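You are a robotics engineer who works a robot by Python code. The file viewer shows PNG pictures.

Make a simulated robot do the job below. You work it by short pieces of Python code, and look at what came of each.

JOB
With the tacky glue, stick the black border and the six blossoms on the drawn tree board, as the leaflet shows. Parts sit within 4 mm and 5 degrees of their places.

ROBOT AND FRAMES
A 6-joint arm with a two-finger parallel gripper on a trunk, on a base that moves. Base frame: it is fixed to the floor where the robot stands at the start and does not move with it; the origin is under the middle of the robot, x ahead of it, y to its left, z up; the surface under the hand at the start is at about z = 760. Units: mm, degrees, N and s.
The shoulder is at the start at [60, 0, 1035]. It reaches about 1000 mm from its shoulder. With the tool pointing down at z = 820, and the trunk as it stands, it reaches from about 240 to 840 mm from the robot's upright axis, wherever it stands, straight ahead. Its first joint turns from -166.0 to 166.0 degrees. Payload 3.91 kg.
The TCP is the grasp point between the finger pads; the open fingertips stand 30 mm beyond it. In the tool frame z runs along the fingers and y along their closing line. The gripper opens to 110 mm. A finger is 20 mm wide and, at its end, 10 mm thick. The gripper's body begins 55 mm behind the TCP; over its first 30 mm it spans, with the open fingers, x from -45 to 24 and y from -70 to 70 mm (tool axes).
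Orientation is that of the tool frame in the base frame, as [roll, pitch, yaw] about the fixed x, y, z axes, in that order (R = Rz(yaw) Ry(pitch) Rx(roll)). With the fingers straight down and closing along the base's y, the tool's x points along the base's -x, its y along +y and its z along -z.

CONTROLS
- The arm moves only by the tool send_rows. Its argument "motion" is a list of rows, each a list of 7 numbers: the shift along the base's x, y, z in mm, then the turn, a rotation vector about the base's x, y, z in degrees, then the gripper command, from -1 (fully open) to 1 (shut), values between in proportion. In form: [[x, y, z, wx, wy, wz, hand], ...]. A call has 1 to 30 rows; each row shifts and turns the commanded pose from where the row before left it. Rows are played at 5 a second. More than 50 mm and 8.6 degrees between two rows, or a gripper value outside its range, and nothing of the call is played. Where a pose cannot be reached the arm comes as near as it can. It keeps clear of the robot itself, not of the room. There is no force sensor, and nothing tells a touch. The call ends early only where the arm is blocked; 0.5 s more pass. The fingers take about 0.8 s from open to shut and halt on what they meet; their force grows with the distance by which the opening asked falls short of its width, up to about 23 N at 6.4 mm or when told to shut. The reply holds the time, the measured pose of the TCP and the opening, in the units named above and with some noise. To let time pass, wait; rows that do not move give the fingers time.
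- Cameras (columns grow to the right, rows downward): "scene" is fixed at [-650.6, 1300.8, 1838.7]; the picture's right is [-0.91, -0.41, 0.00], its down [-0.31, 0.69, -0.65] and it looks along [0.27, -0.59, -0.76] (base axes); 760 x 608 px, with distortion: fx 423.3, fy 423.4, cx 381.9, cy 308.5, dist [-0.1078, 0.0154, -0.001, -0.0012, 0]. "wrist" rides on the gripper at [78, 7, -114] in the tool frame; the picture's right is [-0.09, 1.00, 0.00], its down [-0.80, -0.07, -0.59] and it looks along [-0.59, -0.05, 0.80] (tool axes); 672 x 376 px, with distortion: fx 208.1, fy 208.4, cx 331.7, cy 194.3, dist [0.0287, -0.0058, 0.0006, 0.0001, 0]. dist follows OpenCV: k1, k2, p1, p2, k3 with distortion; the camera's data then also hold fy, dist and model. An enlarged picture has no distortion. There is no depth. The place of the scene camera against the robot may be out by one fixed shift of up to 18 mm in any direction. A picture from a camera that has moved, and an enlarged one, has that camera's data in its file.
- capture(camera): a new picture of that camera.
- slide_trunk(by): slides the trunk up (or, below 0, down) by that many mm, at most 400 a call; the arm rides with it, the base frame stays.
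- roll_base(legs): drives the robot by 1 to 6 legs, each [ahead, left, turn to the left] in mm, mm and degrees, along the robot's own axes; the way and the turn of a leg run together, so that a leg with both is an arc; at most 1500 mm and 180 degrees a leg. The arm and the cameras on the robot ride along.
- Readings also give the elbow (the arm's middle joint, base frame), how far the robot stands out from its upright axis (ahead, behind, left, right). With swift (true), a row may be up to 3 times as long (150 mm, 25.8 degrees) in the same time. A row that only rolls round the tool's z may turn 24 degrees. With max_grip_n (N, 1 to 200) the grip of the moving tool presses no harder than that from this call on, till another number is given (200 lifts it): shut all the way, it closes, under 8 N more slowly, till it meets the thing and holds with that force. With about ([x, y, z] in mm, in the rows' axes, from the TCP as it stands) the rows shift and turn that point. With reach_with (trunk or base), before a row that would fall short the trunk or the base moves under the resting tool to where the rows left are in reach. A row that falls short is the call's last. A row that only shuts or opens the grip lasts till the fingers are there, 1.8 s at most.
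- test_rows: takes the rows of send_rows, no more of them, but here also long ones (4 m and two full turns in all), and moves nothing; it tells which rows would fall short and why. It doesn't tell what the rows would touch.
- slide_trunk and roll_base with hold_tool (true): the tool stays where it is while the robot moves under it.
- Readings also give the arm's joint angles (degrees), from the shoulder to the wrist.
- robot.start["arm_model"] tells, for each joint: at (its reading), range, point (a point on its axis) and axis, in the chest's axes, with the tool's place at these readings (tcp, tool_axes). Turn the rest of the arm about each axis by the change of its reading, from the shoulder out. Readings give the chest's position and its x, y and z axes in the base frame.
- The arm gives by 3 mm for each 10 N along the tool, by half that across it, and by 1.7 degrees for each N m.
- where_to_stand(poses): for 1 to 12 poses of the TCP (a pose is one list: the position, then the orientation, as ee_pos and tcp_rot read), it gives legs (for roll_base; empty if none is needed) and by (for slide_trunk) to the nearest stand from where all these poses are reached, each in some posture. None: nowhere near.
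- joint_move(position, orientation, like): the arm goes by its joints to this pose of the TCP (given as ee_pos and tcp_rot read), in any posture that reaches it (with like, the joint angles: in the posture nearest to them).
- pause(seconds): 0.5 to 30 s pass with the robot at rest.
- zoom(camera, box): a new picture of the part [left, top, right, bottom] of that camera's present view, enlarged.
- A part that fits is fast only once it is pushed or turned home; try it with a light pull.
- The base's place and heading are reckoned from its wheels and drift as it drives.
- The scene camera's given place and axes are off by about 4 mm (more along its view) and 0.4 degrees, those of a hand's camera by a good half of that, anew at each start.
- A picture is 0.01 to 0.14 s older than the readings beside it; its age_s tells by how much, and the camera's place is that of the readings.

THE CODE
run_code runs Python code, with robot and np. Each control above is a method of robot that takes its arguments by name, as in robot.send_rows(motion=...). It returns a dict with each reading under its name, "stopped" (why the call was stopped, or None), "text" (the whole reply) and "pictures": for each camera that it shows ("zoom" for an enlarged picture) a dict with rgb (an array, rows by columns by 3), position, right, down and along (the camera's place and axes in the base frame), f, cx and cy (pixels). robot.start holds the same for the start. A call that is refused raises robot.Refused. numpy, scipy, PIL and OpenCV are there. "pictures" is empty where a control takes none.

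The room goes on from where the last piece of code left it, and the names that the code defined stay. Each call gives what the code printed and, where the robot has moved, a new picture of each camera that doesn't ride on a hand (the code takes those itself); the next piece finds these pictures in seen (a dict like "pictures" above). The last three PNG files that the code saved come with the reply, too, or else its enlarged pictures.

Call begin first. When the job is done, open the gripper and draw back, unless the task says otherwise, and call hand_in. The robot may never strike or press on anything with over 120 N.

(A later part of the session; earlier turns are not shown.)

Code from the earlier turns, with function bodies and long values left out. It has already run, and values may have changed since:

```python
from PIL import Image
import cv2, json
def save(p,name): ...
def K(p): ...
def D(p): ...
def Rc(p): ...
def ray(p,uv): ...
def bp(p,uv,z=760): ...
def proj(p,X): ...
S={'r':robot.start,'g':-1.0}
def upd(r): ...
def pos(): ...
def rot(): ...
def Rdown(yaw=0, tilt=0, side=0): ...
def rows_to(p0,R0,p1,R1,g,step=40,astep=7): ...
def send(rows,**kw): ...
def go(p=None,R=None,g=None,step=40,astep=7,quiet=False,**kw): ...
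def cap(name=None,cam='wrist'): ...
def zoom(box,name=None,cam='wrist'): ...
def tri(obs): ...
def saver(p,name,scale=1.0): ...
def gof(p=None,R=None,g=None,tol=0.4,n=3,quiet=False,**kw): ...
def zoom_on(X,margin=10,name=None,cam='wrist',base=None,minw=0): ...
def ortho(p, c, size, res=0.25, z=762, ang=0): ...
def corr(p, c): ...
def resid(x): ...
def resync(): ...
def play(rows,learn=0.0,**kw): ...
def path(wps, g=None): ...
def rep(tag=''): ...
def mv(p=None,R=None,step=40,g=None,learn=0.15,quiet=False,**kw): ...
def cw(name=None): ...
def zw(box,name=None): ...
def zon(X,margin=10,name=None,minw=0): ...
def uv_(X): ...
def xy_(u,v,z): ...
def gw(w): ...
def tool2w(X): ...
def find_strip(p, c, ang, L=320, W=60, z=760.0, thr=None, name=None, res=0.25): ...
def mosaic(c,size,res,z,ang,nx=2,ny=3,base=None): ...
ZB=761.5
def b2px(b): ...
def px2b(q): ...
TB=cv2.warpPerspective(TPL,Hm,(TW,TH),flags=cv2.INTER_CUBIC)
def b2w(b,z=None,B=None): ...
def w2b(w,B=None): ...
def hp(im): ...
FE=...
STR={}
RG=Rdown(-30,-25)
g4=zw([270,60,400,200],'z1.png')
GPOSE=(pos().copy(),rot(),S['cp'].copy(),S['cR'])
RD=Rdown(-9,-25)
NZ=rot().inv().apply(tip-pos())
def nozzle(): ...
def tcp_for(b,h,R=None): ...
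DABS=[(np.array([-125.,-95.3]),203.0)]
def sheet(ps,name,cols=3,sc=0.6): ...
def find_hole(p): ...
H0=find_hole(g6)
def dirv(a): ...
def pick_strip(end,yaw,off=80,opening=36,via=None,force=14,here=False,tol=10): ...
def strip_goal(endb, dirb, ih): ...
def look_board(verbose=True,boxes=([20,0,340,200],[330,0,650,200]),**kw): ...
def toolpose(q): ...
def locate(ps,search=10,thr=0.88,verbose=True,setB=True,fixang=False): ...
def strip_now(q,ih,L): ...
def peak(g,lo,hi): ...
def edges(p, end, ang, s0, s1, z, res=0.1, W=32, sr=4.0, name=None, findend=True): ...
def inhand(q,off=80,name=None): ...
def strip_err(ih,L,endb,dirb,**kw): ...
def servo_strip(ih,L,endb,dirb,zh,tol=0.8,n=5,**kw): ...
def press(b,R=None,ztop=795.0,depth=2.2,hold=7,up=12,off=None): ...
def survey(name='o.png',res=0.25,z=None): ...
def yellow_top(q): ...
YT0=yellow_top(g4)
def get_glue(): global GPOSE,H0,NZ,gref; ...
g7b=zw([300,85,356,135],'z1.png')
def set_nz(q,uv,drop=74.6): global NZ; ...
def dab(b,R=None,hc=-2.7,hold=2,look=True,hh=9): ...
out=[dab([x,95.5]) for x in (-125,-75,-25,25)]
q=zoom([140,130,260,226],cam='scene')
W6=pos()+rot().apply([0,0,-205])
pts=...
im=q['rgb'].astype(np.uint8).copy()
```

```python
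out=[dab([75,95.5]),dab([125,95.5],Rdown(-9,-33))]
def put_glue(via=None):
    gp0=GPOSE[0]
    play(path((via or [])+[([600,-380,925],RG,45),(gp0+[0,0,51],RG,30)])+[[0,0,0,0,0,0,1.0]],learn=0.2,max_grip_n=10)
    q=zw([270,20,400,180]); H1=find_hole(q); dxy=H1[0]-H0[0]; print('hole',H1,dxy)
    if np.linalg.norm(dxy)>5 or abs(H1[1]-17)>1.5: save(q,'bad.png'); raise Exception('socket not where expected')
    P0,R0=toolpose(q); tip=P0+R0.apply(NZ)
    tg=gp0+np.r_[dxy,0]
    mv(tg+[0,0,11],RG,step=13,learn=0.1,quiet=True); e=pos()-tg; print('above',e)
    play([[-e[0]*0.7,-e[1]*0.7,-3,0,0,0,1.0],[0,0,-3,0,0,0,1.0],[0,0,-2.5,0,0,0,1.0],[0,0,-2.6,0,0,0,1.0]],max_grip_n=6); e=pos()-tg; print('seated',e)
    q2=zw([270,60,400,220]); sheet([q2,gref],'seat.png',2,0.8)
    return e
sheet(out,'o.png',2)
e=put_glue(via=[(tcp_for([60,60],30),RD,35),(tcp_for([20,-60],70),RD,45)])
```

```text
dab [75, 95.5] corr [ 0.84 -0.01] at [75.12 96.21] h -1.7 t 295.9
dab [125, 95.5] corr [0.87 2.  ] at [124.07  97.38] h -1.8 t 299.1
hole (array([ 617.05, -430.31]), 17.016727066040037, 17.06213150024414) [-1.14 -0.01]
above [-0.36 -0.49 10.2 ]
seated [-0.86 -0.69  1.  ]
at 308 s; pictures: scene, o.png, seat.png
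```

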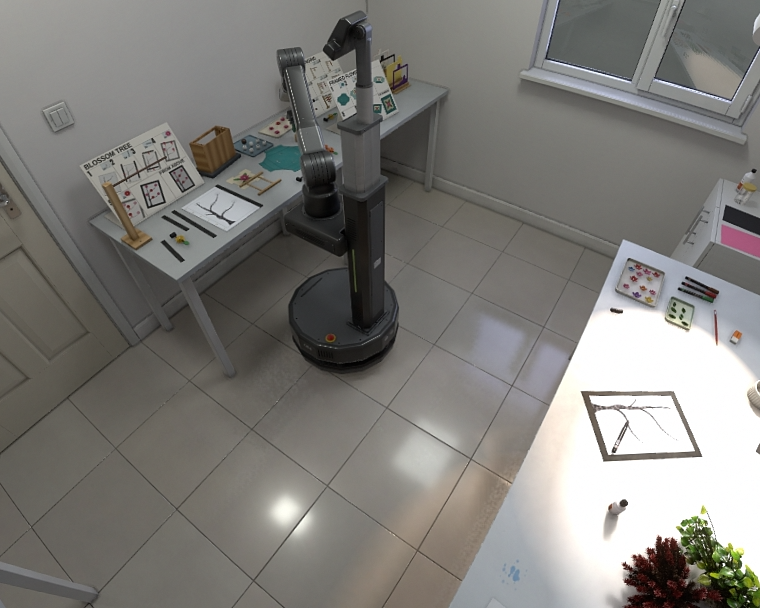

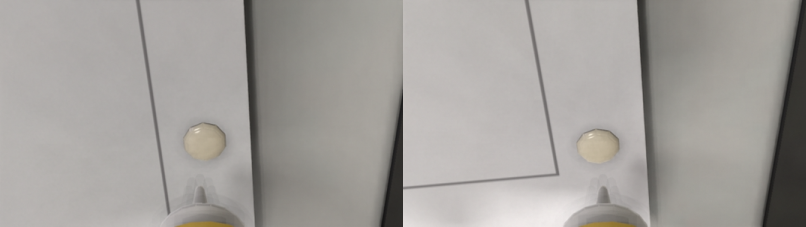

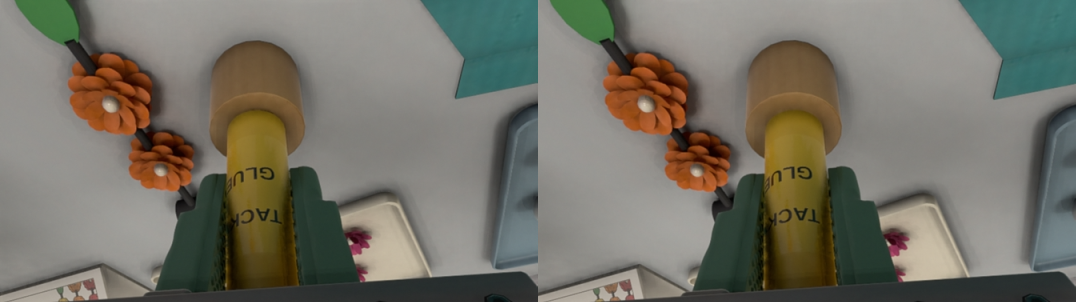

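```python
def release_glue():
    play([[0,0,0,0,0,0,gw(44)]]); play(path([(S['cp']+[0,0,75],None,30)]),learn=0.1); return zw([270,20,400,180],'glue.png')
def pick_strip(end,yaw,off=80,opening=36,via=None,force=14,here=False,tol=9,zhi=850):
    gp=np.array(end)+off*dirv(yaw)
    if not here: play(path((via or [])+[([*gp,zhi],Rdown(yaw),45),([*gp,810],Rdown(yaw),22)],g=gw(opening))+[[0,0,0,0,0,0,gw(opening)]],learn=0.2)
    q=zw([210,0,450,170])
    s_=find_strip(q,[*(np.array(end)+dirv(yaw)*(off/2)),0],yaw,L=off+30,W=32,z=761.7,res=0.2)
    s_=edges(q,s_['B'],yaw,2,max(off-5,30),761.7)
    print('seen end',s_['B'],'was',end,'ang %.2f'%s_['ang'],'w',s_['w'],'rms',s_['rms'])
    if np.linalg.norm(s_['B']-end)>tol or abs(s_['ang']-yaw)>3 or abs(s_['w']-17.8)>1.2:
        save(q,'bad.png'); raise Exception('strip not where expected')
    yaw=s_['ang']; gp=s_['B']+off*dirv(yaw)
    play(path([([*gp,794],Rdown(yaw),9),([*gp,790.8],Rdown(yaw),1.7),([*gp,788.8],Rdown(yaw),1.0)])); rep('down')
    if pos()[2]-S['cp'][2]<0.6: play([[0,0,-0.7,0,0,0,S['g']]]*2); rep('down')
    play([[0,0,0,0,0,0,1.0]],max_grip_n=force); rep('shut')
    if not 15.5<S['r']['width']<19.5:
        play([[0,0,0,0,0,0,1.0]]*3); rep('shut')
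    play([[0,0,4,0,0,0,1.0]]*2+[[0,0,12,0,0,0,1.0]]*2); rep('up')
    return zw([250,0,410,160])
release_glue()
q=pick_strip(STR['L2']['B'],STR['L2']['ang'],via=[([560,-200,930],Rdown(-20,-10),48),([560,300,880],Rdown(-12),48)])
ih=inhand(q); print(ih)
assert abs(ih['w']-17.7)<0.8 and abs(ih['ang'])<1.5
endb=[-147.0,95.9]
xy,yw=strip_goal(endb,0,ih)
play(path([([*xy,820],Rdown(yw),30),([*xy,799],Rdown(yw),11)])+[[0,0,0,0,0,0,1.0]],learn=0.2); rep()
e=strip_err(ih,294,endb,0)
q=zw([200,0,480,200],'z1.png')
```

```text
seen end [505.67 381.1 ] was [505.77 381.36] ang -12.20 w 17.701223 rms 0.021452368663275163
down at [583.2 363.5 788.9] dev [-0.67 -0.7   0.1 ] rot dev [-0.1   0.02  0.1 ] w 35.4 t 316.3
down at [583.2 363.3 788.8] dev [-0.67 -0.9   1.4 ] rot dev [-0.1   0.02  0.3 ] w 36.0 t 316.8
shut at [584.3 364.  789.9] dev [ 0.43 -0.2   2.5 ] rot dev [-0.   0.   0.3] w 17.2 t 318.2
up at [583.1 364.1 821. ] dev [-0.77 -0.1   1.6 ] rot dev [-0.08  0.12  0.3 ] w 17.3 t 319.4
{'B': array([-80.23,   0.15]), 'ang': np.float64(0.22669045627201284), 'w': np.float32(17.453627), 'w0': np.float32(17.462738), 'w1': np.float32(17.435984), 'rms': np.float64(0.005449021523042852), 'n': 21}
 at [564.4 313.9 801. ] dev [1.27 0.44 1.6 ] rot dev [-0.13  0.18  0.14] w 17.3 t 320.5
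  err ends [ 4.04 -0.86  4.03  0.42] h [12.56 11.34] z 801.3 t 320.5
at 321 s; pictures: scene, glue.png, z1.png
```

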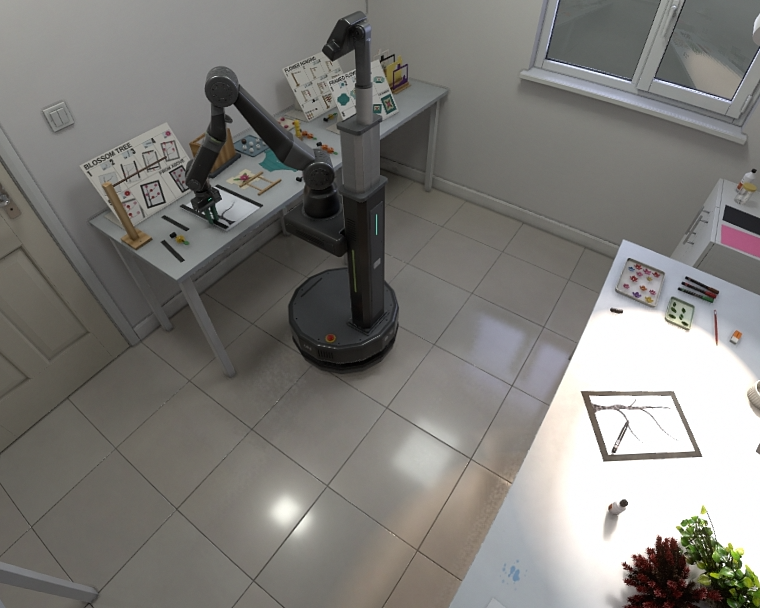

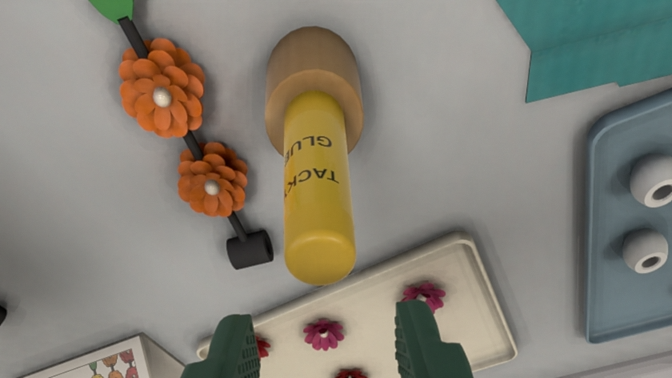

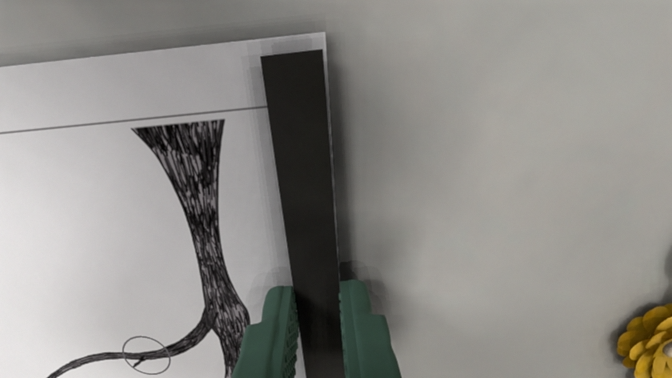

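```python
S['cp']=S['cp']+[0,0,1.0]
endb=[-147.0,96.1]
ok=servo_strip(ih,294,endb,0,795.8,tol=0.8,n=7); print(ok)
def set_down(zc=792.8,push=2.2):
    n=int(np.ceil((S['cp'][2]-(zc-push))/1.4)); dz=(S['cp'][2]-(zc-push))/n
    play([[0,0,-dz,0,0,0,1.0]]*n+[[0,0,0,0,0,0,1.0]]*2); rep('down')
    for i in range(3):
        if pos()[2]-S['cp'][2]>1.8: break
        play([[0,0,-0.9,0,0,0,1.0],[0,0,0,0,0,0,1.0]]); rep('down')
if ok:
    set_down(); e=strip_err(ih,294,endb,0)
q=zw([200,0,480,200],'z1.png')
```

```text
err ends [ 4.1  -1.06  4.09 -0.03] h [12.59 11.37] z 801.3 t 320.5
  err ends [ 0.25 -1.57  0.25 -0.82] h [5.68 4.06] z 796.3 t 321.3
  err ends [-0.16 -0.73 -0.17  0.18] h [6.64 6.03] z 797.8 t 321.7
True
down at [559.1 315.1 794.4] dev [ 0.17 -0.7   3.8 ] rot dev [-0.13  0.18  0.44] w 17.3 t 323.0
  err ends [ 0.17 -0.93  0.16  0.73] h [2.53 1.8 ] z 793.5 t 323.0
at 323 s; pictures: scene, z1.png
```

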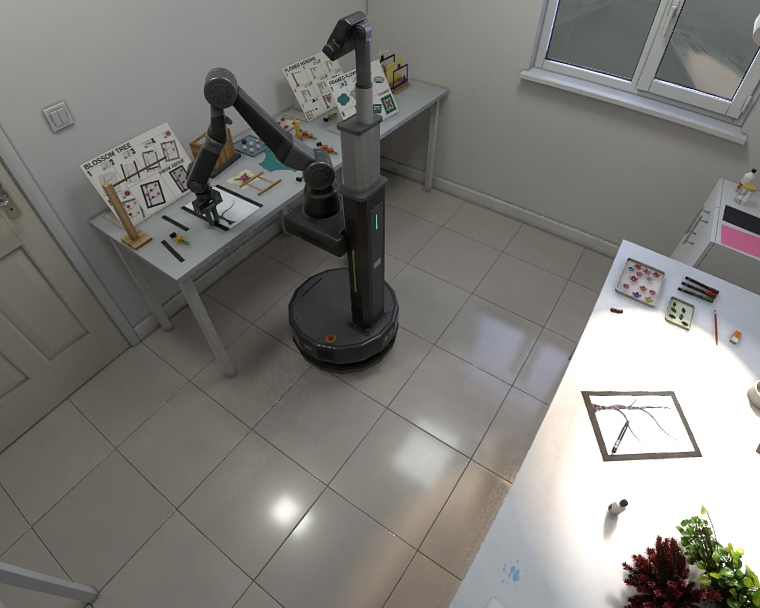

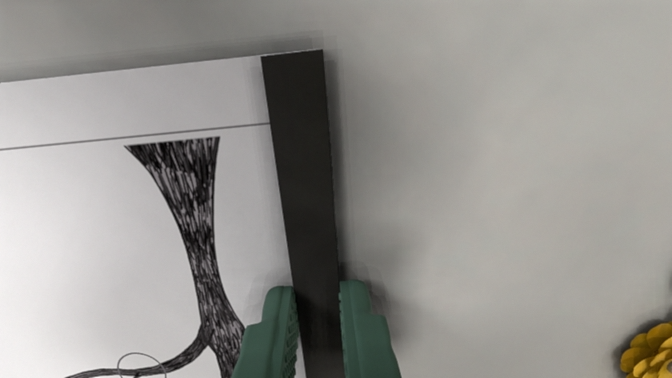

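```python
def let_go(w=24):
    dz=pos()[2]-S['cp'][2]
    play([[0,0,dz-0.3,0,0,0,1.0],[0,0,0,0,0,0,1.0]])
    play([[0,0,0.3,0,0,0,gw(w)],[0,0,1.2,0,0,0,gw(w)],[0,0,1.0,0,0,0,gw(w)],[0,0,0,0,0,0,gw(w)]]); rep('open')
    play([[0,0,5,0,0,0,gw(w)],[0,0,9,0,0,0,gw(w)]])
let_go()
play([[0,0,0,0,0,0,1.0]],max_grip_n=10)
ps=look_board()
q=zw([200,0,480,200],'z1.png')
s_=edges(q,b2w(endb),S['B'][2],2,70,S['zb']+2); print(s_, w2b(s_['B']), s_['ang']-S['B'][2])
for x in (-110,-45,15): press([x,95.8])
def tilt_off(R): return np.array([0,0,-30.])-R.apply([8.5,0,29.5])
Rt=Rdown(-9,-35)
play(path([(b2w([15,95.8],795+20)+tilt_off(Rt),Rt,30)]))
for x in (70,122): press([x,96.5],Rt,off=tilt_off(Rt),depth=2.4)
zoom([110,130,270,258],'z2.png',cam='scene')
play(path([(b2w([20,60],830),Rt,35),(xy_(520,330,950),Rdown(-9,-10),40),(xy_(540,310,1080),Rdown(-9,5),40),(xy_(590,310,1080),Rdown(-9,15),40)],g=-1),learn=0.2); upd(robot.pause(seconds=0.5))
im,tow=survey()
```

```text
open at [559.6 315.4 796.2] dev [ 0.67 -0.4  -0.4 ] rot dev [ 0.02 -0.14  0.14] w 23.5 t 325.8
board [609.54 208.73  -9.8  760.68] change [-0.71 -1.36 -0.7 ] n 6 med/max res 0.06 0.21
{'B': array([480.84, 327.98]), 'ang': np.float64(-9.316326859668788), 'w': np.float32(18.17403), 'w0': np.float32(18.042356), 'w1': np.float32(18.276398), 'rms': np.float64(0.04951246687682649), 'n': 22} [-147.13   95.59] 0.4876831276836935
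press [-110, 95.8] at [-110.2   96. ] z 795.3 dev 2.5 t 331.4
press [-45, 95.8] at [-45.21  95.77] z 795.8 dev 3.1 t 335.6
press [15, 95.8] at [15.33 95.47] z 796.8 dev 3.9 t 339.8
press [70, 96.5] at [72.78 97.32] z 797.0 dev 4.4 t 345.6
press [122, 96.5] at [122.72  96.11] z 797.9 dev 5.2 t 349.8
board [607.29 208.16  -9.95 761.8 ] change [-2.25 -0.58 -0.15] n 17 med/max res 0.10 0.38
at 355 s; pictures: scene, z1.png, z2.png, o.png
```

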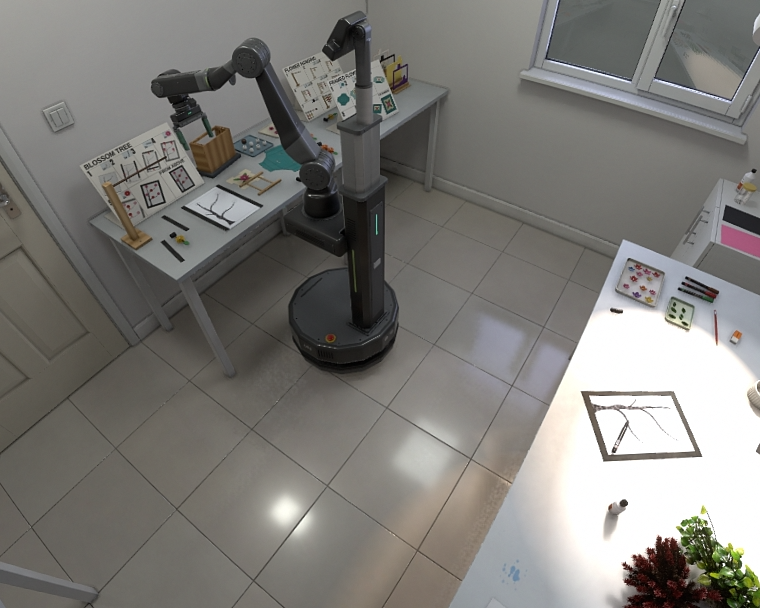

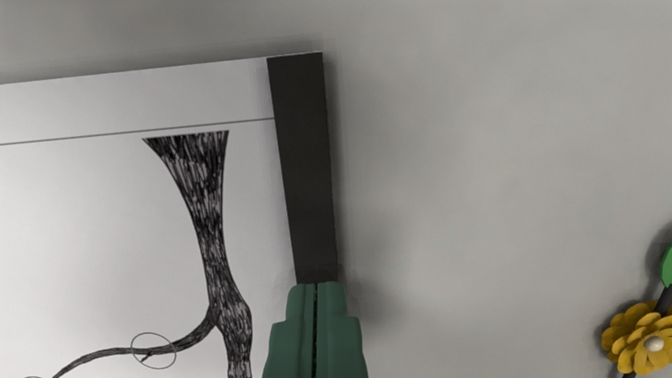

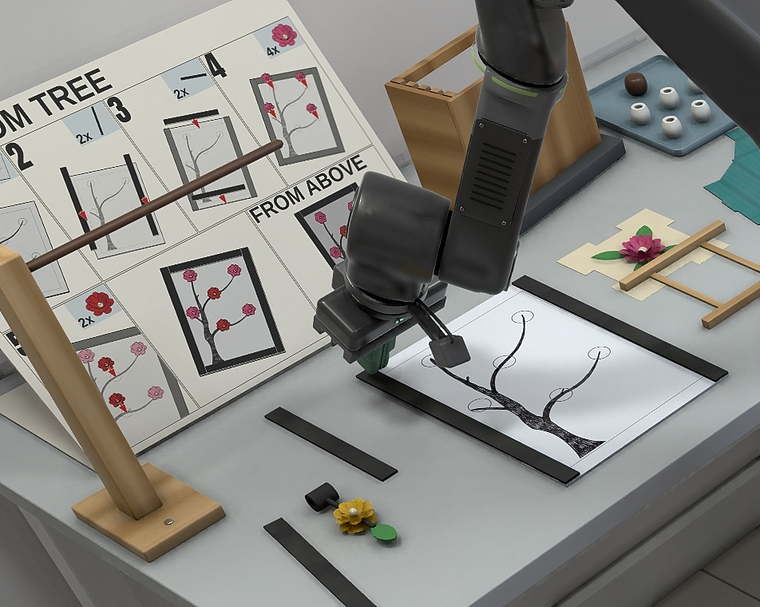

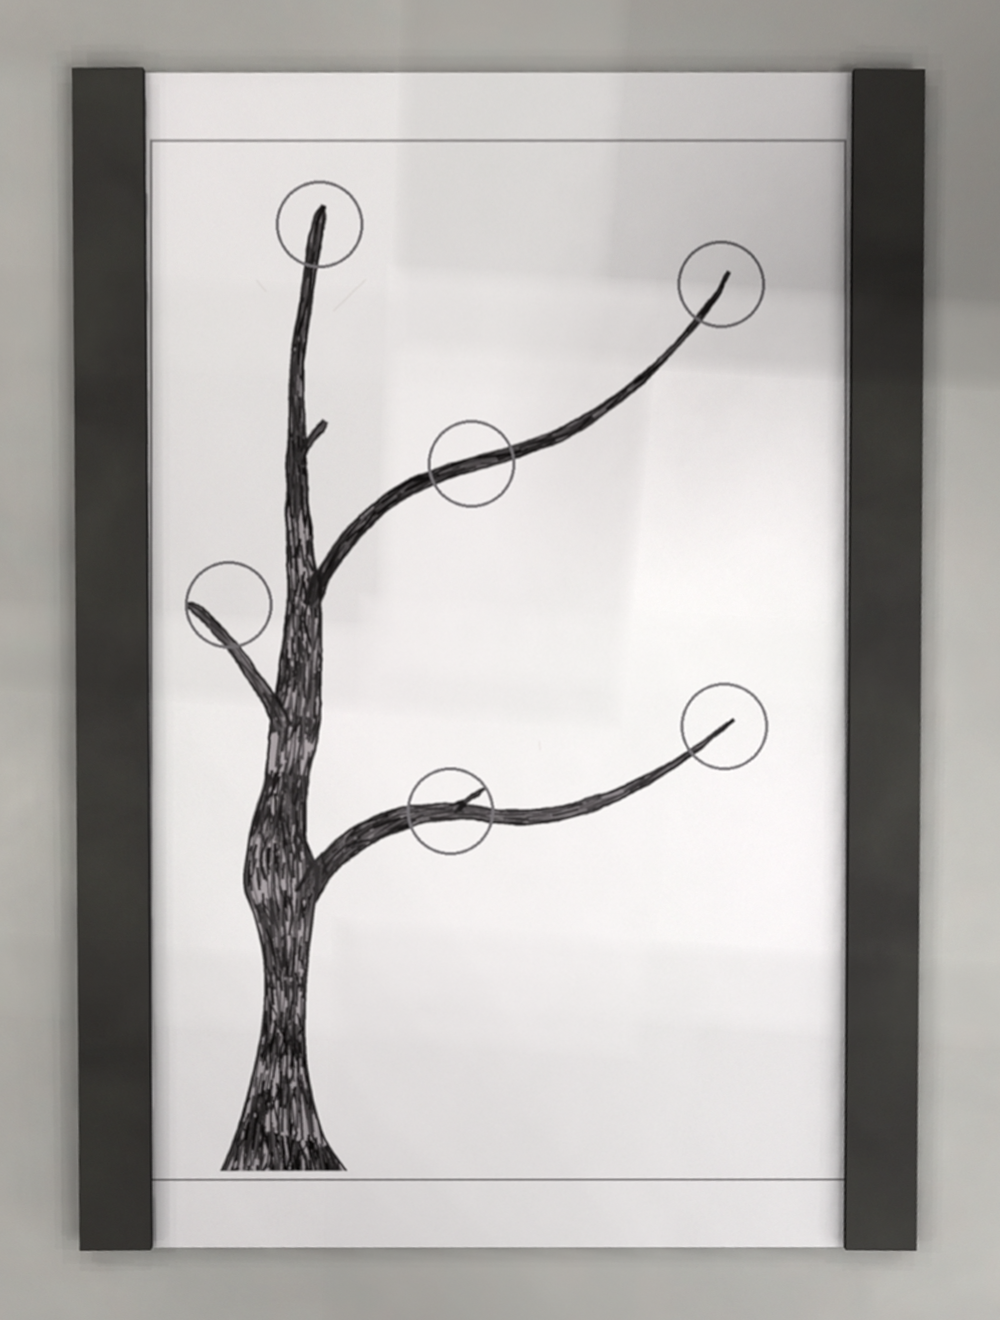

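```python
def find_tip(q):
    # nozzle tip seen against the dark trunk: first bright run from the top near the expected column
    g=q['rgb'].astype(float).min(2); 
    for r_ in range(140,235):
        row=g[r_:r_+14,315:352]>110
        if row.all(0).sum()>=5: return [315+np.where(row.all(0))[0].mean(),r_+1]
q=get_glue()
play(path([([600,-380,930],RG,30),(b2w([-100,57],885),RD,45)])+[[0,0,0,0,0,0,1.0]],learn=0.2)
g7b=zw([300,85,356,135],'z1.png'); print(find_tip(g7b))
ps=look_board()
```

```text
tube (array([ 615.23, -429.61]), 22.95) [-2.23  1.54]
gripped at [ 613.8 -427.4  840.2] dev [ 0.43  0.86 -1.1 ] rot dev [0.1  0.17 0.  ] w 23.8 t 363.1
 at [ 615.2 -427.9  893.9] dev [1.83 0.36 1.6 ] rot dev [ 0.47 -0.27  0.15] w 22.8 t 364.7
hole (array([ 616.62, -429.64]), 16.93227653503418, 16.98387451171875)
[np.float64(342.42857142857144), 193]
board [610.65 208.82  -9.85 760.38] change [3.35 0.66 0.11] n 12 med/max res 0.10 0.35
at 370 s; pictures: scene, z1.png
```

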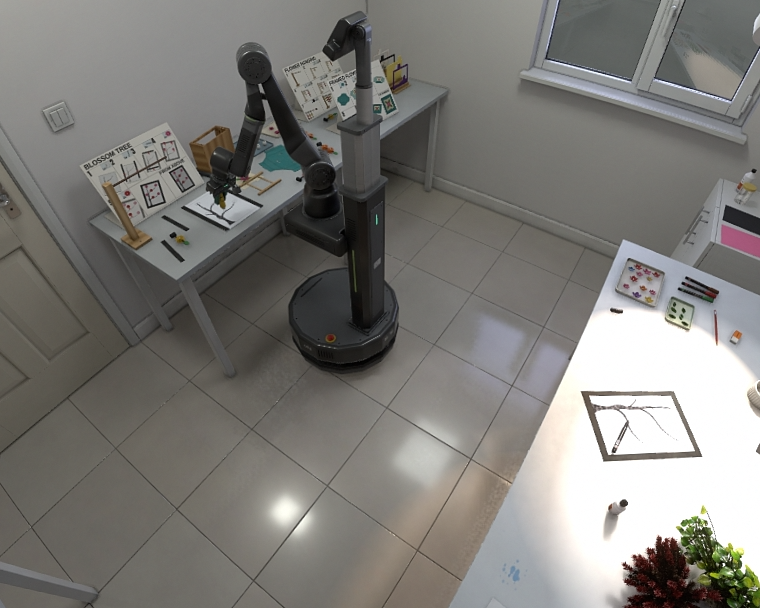

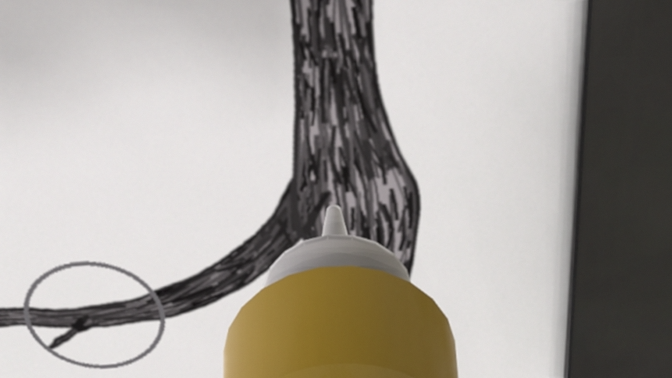

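```python
set_nz(g7b,[335,207],74.0)
R33=Rdown(-9,-33)
play(path([(tcp_for([60,-60],30,R33),R33,40)]))
out=[dab([138.8,y],R33) for y in (-68,-23,23,68)]
sheet(out,'o.png',2)
e=put_glue(via=[(tcp_for([80,20],30),RD,35),(tcp_for([20,-80],70),RD,45)])
```

```text
NZ [26.83  0.59 69.13] [  4.83   0.05 -74.  ]
dab [138.8, -68] corr [0.77 1.29] at [137.53 -63.79] h -2.4 t 374.0
dab [138.8, -23] corr [-0.14  0.38] at [139.15 -21.51] h -2.1 t 377.1
dab [138.8, 23] corr [1.6  0.63] at [138.15  24.92] h -2.2 t 380.9
dab [138.8, 68] corr [-0.5  -0.21] at [138.16  68.26] h -1.2 t 384.0
hole (array([ 616.33, -430.72]), 16.897056198120115, 16.977799987792967) [-0.29 -1.08]
above [0.99 2.28 9.5 ]
seated [-0.61 -0.62  0.  ]
at 392 s; pictures: scene, o.png, seat.png
```

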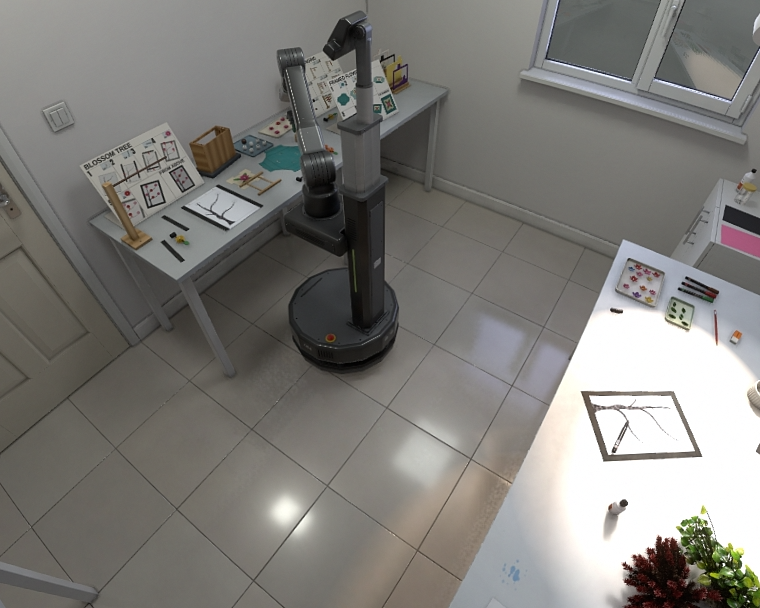

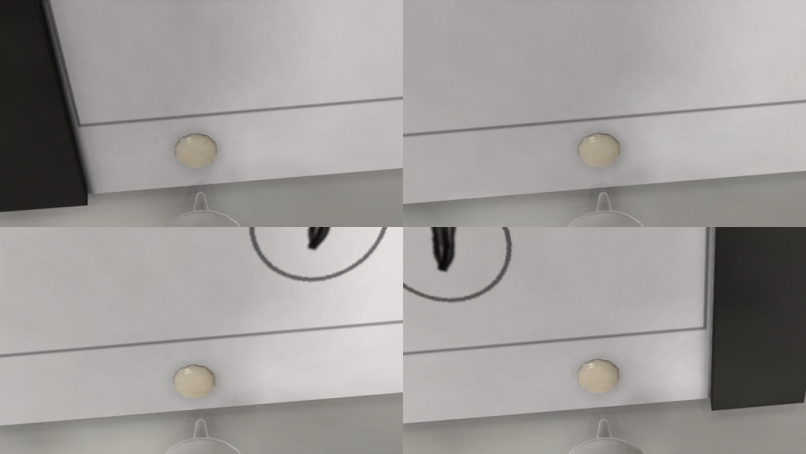

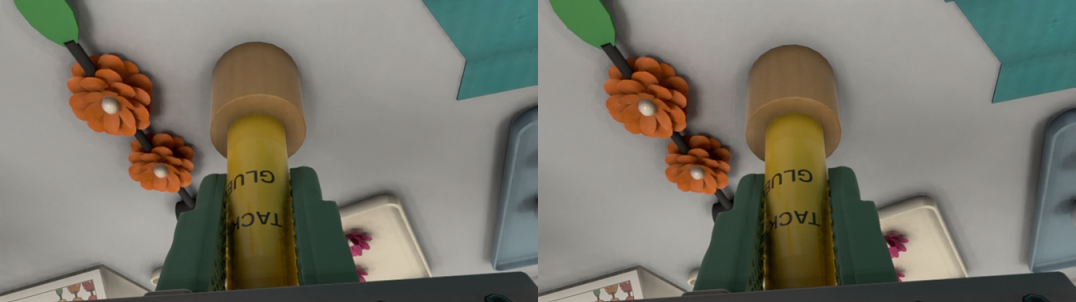

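```python
release_glue()
def inhand_s(q,off):
    P0,R0=toolpose(q); Rr=Rdown(0)*R0.inv(); v=dict(q); v['position']=Rr.apply(np.array(q['position'])-P0)+[0,0,790]
    for k in ('right','down','along'): v[k]=Rr.apply(q[k])
    s_=edges(v,[-off,0],0,1,off-11,762); s_['ang_meas']=s_['ang']; s_['ang']=0.13; return s_
q=pick_strip(STR['S1']['B'],STR['S1']['ang'],off=28,via=[([560,-200,930],Rdown(-20,-10),48),(xy_(520,450,870),Rdown(-10),48)],zhi=840)
q=zw([270,70,390,200],'z1.png')
ih=inhand_s(q,28); print(ih)
zoom([110,130,270,258],'z2.png',cam='scene');
```

```text
seen end [639.63 392.9 ] was [639.83 392.95] ang -9.69 w 17.71662 rms 0.01844621076476204
down at [667.5 388.6 789.9] dev [0.27 0.41 1.1 ] rot dev [-0.18  0.13 -0.11] w 36.0 t 401.3
shut at [667.5 390.7 789.8] dev [0.27 2.51 1.  ] rot dev [ 0.12  0.08 -0.11] w 17.3 t 402.7
up at [667.7 388.3 820.1] dev [ 0.47  0.11 -0.7 ] rot dev [ 0.03  0.2  -0.21] w 17.4 t 404.0
{'B': array([-27.54,   0.57]), 'ang': 0.13, 'w': np.float32(17.466486), 'w0': np.float32(17.465874), 'w1': np.float32(17.463064), 'rms': np.float64(0.0028312190963097343), 'n': 5, 'ang_meas': np.float64(-0.23520489442134065)}
at 404 s; pictures: scene, glue.png, z1.png, z2.png
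```

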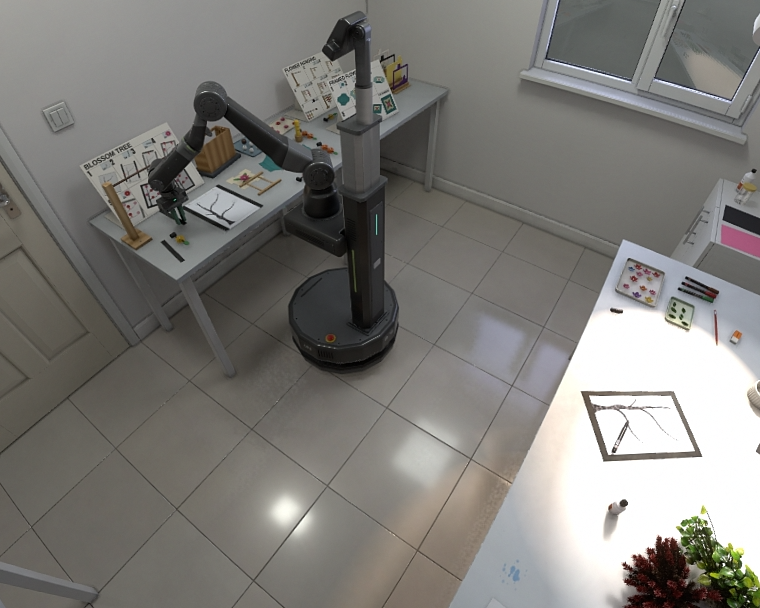

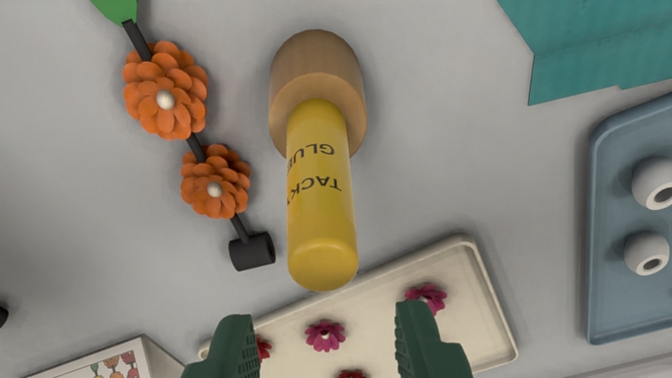

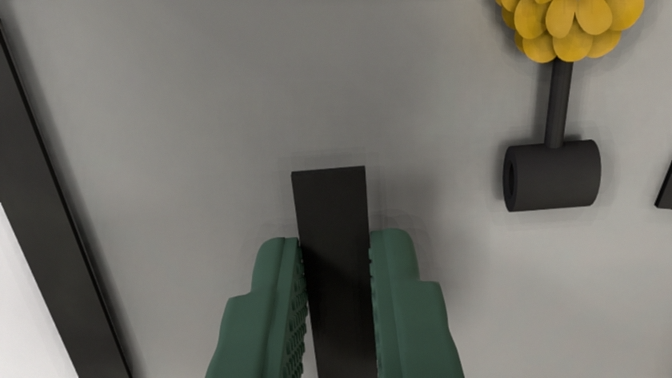

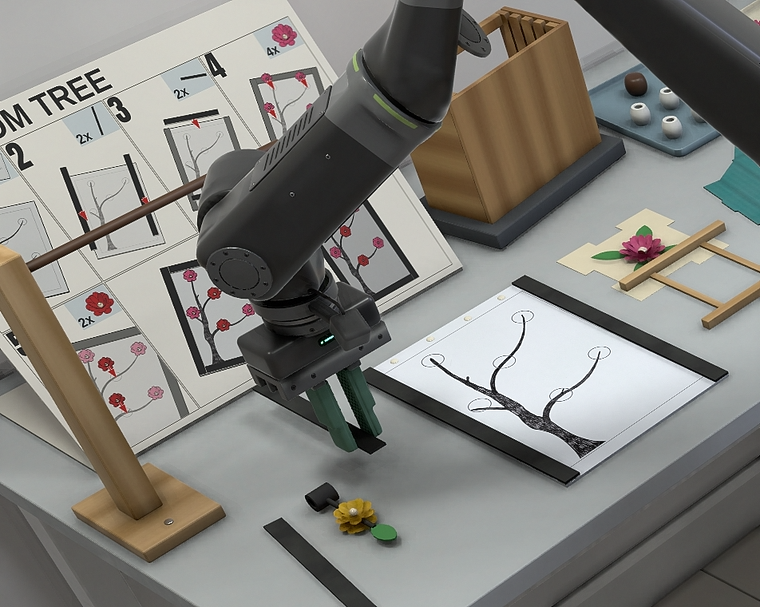

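```python
endb=[138.7,-85.3]
xy,yw=strip_goal(endb,90,ih)
play(path([(xy_(565,480,825),None,30),(xy_(565,255,828),Rdown(20),45),(xy_(600,250,828),Rdown(yw),45),([*xy,822],Rdown(yw),35),([*xy,801],Rdown(yw),11)])+[[0,0,0,0,0,0,1.0]],learn=0.2); rep()
ps=look_board()
e=strip_err(ih,171,endb,90)
q=zw([200,0,480,215],'z1.png'); zoom([150,130,270,226],'z2.png',cam='scene');
```

```text
at [739.1 128.1 801.8] dev [-0.83 -0.6   0.64] rot dev [-0.01 -0.08  0.06] w 17.4 t 409.2
board [608.35 208.36  -9.35 759.89] change [-4.38 -1.22  0.5 ] n 4 med/max res 0.49 1.99
  err ends [1.59 1.13 3.08 1.13] h [11.62 11.62] z 801.2 t 409.2
at 409 s; pictures: scene, z1.png, z2.png
```

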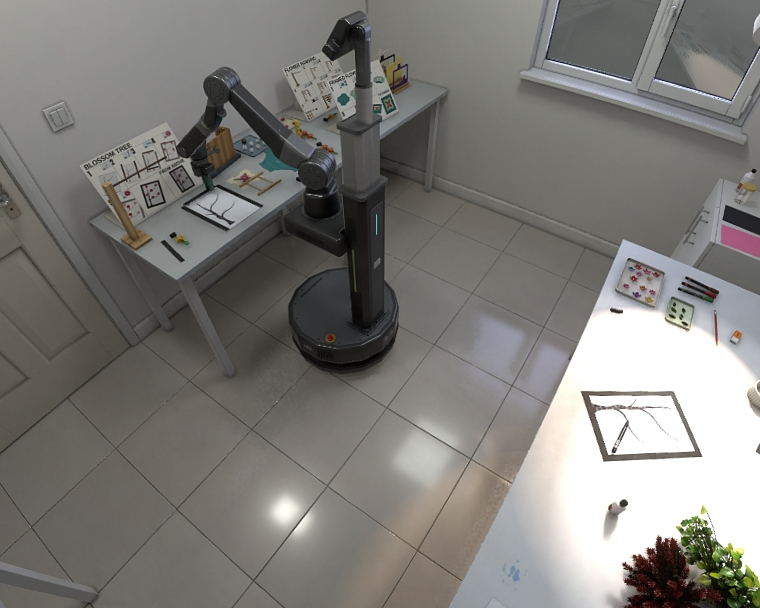

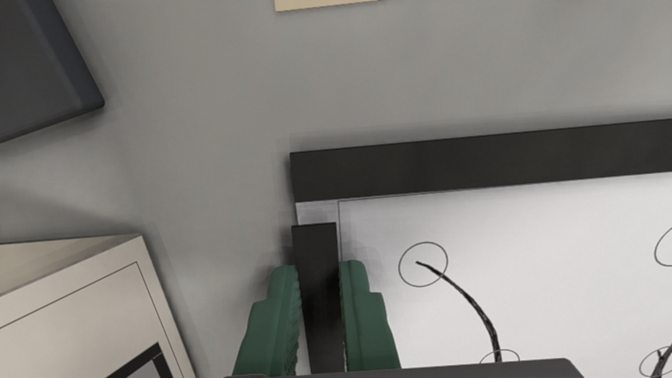

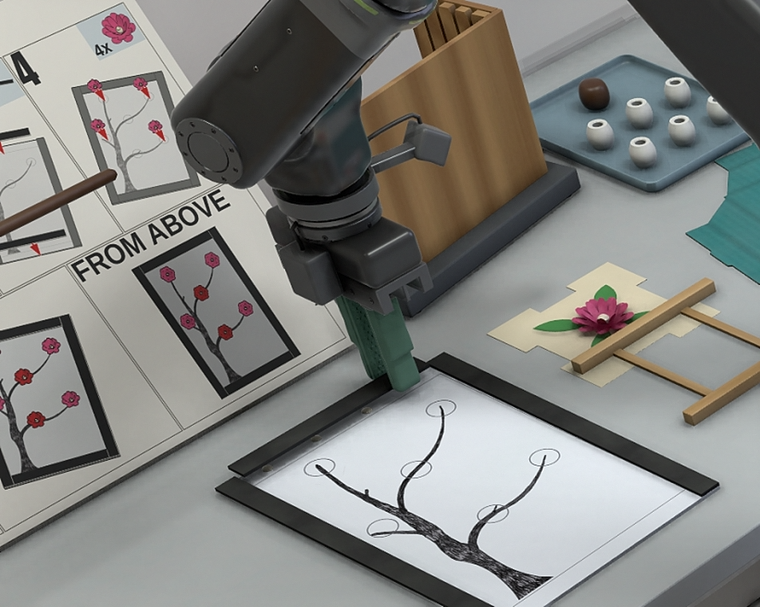

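```python
FE_all=FE.copy(); FE=FE_all[:18]
BOX=([330,60,520,230],[480,60,672,260])
ps=look_board(boxes=BOX)
ps=look_board(boxes=BOX)
s_=edges(zw([270,60,500,160]),b2w([147.6,-97.25]),S['B'][2]+180,3,100,S['zb']+2); print(s_,w2b(s_['B']),s_['ang']-S['B'][2]-180)
e=strip_err(ih,171,endb,90,boxes=BOX)
im,tow=ortho(ps[0],S['B'][:2],(330,250),0.25,S['zb'],S['B'][2]); im2,_=ortho(ps[1],S['B'][:2],(330,250),0.25,S['zb'],S['B'][2])
Image.fromarray((np.maximum(im,im2)*0.5+TB*0.5).astype(np.uint8)).save('o.png')
```

```text
board [608.8  208.76  -9.72 759.96] change [ 0.78  0.65 -0.59] n 11 med/max res 0.10 0.20
board [608.69 208.88  -9.75 759.87] change [-0.11  0.12 -0.03] n 11 med/max res 0.10 0.24
{'B': array([740.28,  87.  ]), 'ang': np.float64(169.6619822615234), 'w': np.float32(18.425014), 'w0': np.float32(18.281565), 'w1': np.float32(18.594553), 'rms': np.float64(0.05896113519267206), 'n': 23} [150.33 -97.84] -0.5881412725703967
  err ends [2.01 1.86 1.59 1.86] h [11.34 11.33] z 801.2 t 409.2
at 409 s; pictures: o.png
```

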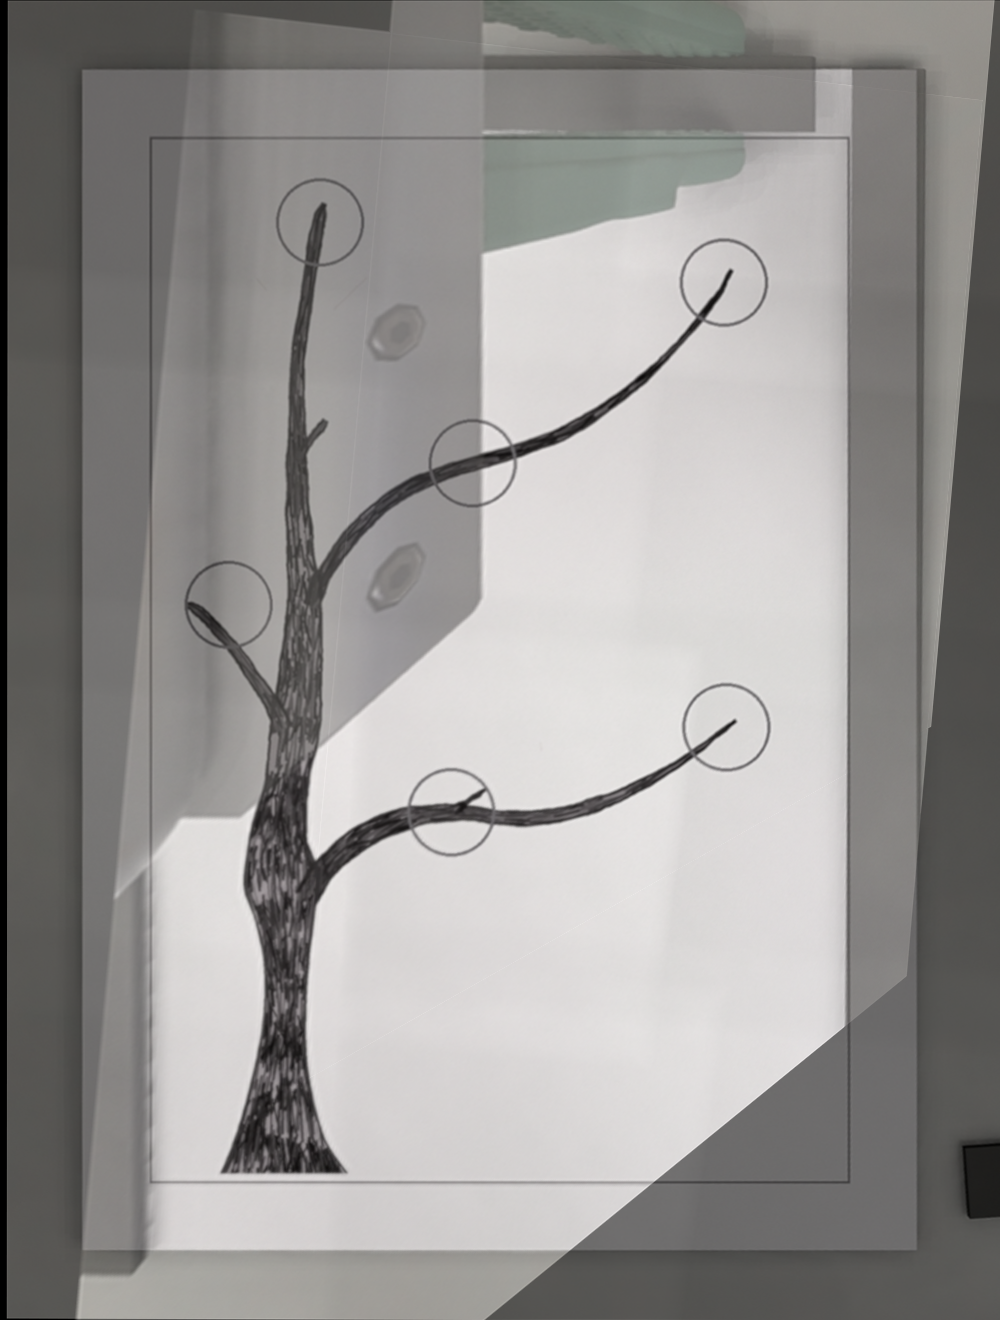

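```python
ok=servo_strip(ih,171,endb,90,797.0,tol=0.9,n=7,boxes=BOX); print(ok)
if ok:
    set_down(793.0); e=strip_err(ih,171,endb,90,boxes=BOX)
q=zw([250,70,410,215],'z1.png'); zoom([175,165,245,221],'z2.png',cam='scene');
```

```text
err ends [1.96 1.83 1.57 1.83] h [11.32 11.32] z 801.2 t 409.2
  err ends [ 1.13 -0.44  0.71 -0.44] h [6.99 6.91] z 797.8 t 409.7
  err ends [ 0.3  -0.1  -0.11 -0.1 ] h [7.12 7.15] z 797.8 t 410.1
True
down at [736.4 128.8 793.2] dev [-0.62  1.16  2.4 ] rot dev [0.   0.02 0.29] w 17.4 t 411.8
  err ends [ 1.03 -0.31  0.64 -0.31] h [3.14 3.25] z 793.6 t 411.8
at 412 s; pictures: scene, z1.png, z2.png
```

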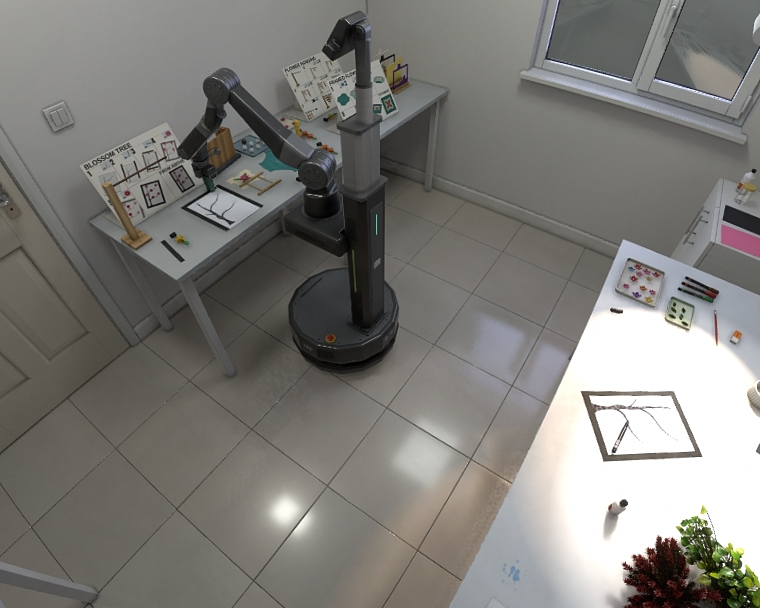

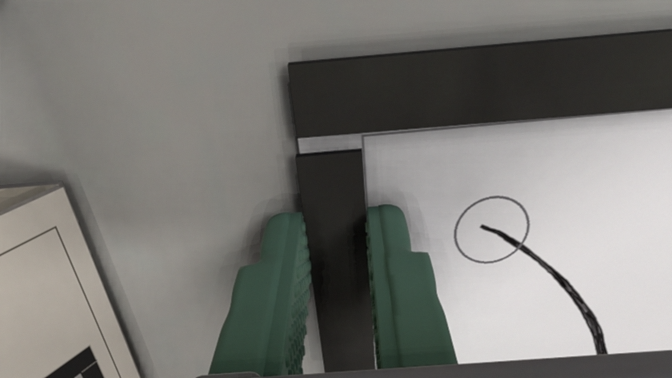

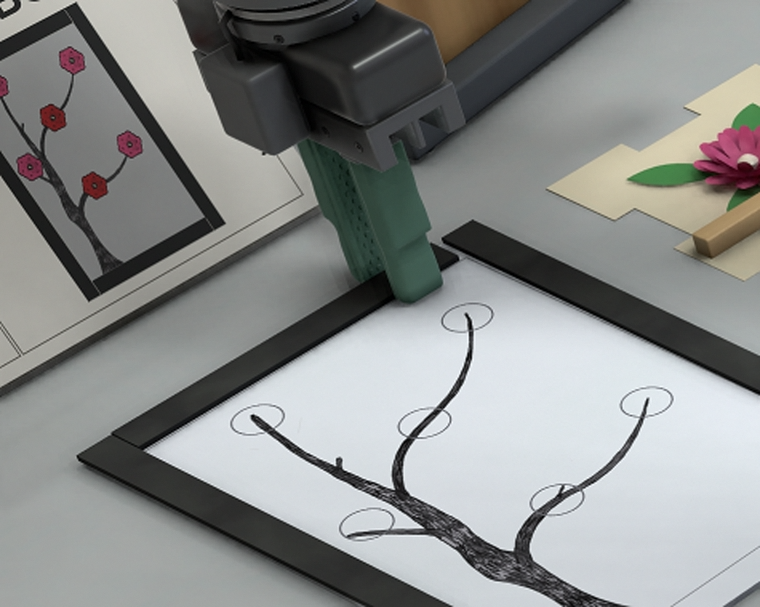

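```python
let_go()
play([[0,0,0,0,0,0,1.0]],max_grip_n=10)
ps=look_board(boxes=BOX)
play(path([(b2w([120,-60],815),Rdown(35,0),30),(b2w([138,-60],815)+tilt_off(Rt),Rt,30)]),learn=0.2)
ps=look_board()
for y in (-58,2,60): press([139.0,y],Rt,off=tilt_off(Rt),ztop=796.5,depth=2.0)
def to_survey():
    play(path([(b2w([20,20],850),None,35),(xy_(520,310,950),Rdown(-9,-10),40),(xy_(540,310,1080),Rdown(-9,5),40),(xy_(590,310,1080),Rdown(-9,15),40)],g=-1),learn=0.2); upd(robot.pause(seconds=0.5))
to_survey(); im,tow=survey()
```

```text
open at [737.5 129.7 795.8] dev [0.48 2.06 0.4 ] rot dev [-0.04  0.33 -0.01] w 24.1 t 413.9
board [610.51 210.96 -10.24 760.09] change [ 1.16  2.29 -0.5 ] n 13 med/max res 0.26 11.14
board [611.76 209.55 -10.24 760.62] change [ 1.25 -1.41  0.01] n 3 med/max res 0.10 0.13
press [139.0, -58] at [135.29 -57.78] z 809.6 dev 13.7 t 422.1
press [139.0, 2] at [133.9    2.84] z 805.9 dev 10.2 t 426.2
press [139.0, 60] at [134.56  59.96] z 805.5 dev 9.8 t 430.2
board [606.04 211.96 -10.21 762.62] change [-5.73  2.41  0.03] n 14 med/max res 0.10 0.16
at 435 s; pictures: scene, o.png
```

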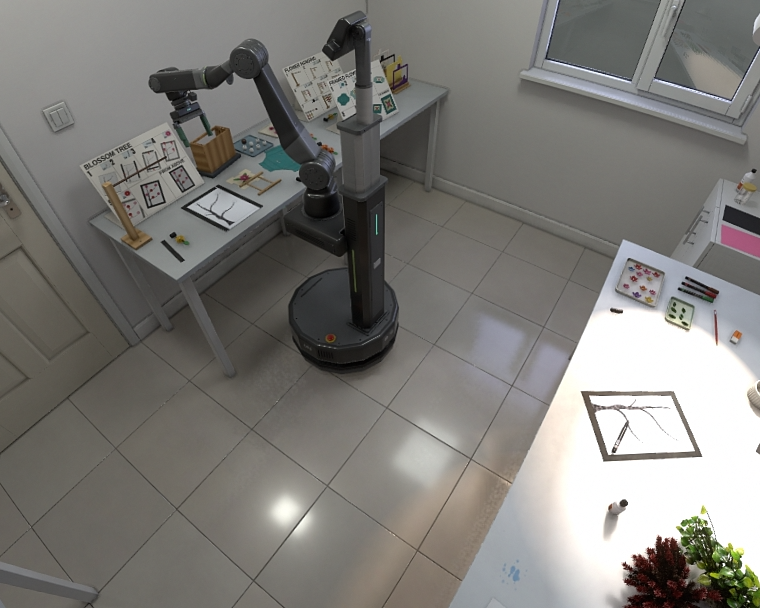

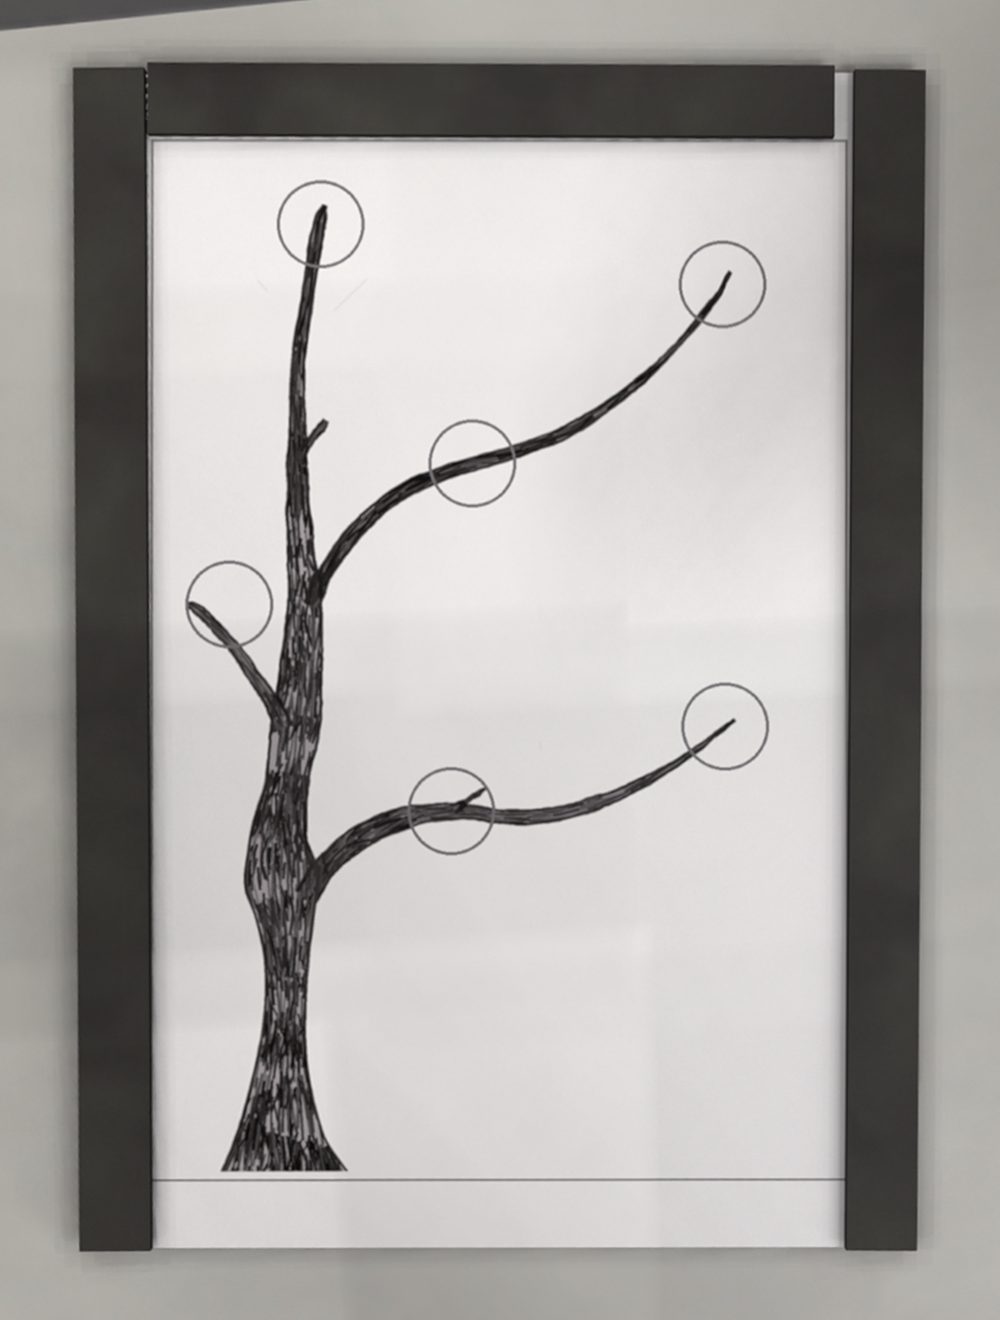

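```python
rep(); print(S['r']['text']); print(S['cp'], (S['cR']*Rdown(-9,15).inv()).as_rotvec(degrees=True))
cw('w.png');
```

```text
at [ 633.3  200.6 1091.2] dev [-2.    0.89  8.94] rot dev [4.38 4.02 5.22] w 109.4 t 435.2
clock: 435.2
ee_pos: [633.3, 200.6, 1091.2]
tcp_rot: [174.7, -20.5, 179.2]
width: 109.4
joint angles: [-26.4, 31.9, 0.0, 63.0, 11.1, 103.1, 18.3]
elbow: [345.7, 146.7, 1378.1]
trunk travel left (down, up): [-399.0, 141.0]
robot x, y, heading: [107.1, 105.3, -10.5]
stands out: [630.0, 280.0, 291.0, 280.0]
chest position: [110.2, 105.4, 984.1]
chest axes: [[0.9835, -0.181, -0.001], [0.181, 0.9835, -0.0007], [0.0012, 0.0005, 1.0]]
[ 635.3   199.71 1082.26] [1.12 1.03 1.35]
at 435 s; pictures: w.png
```

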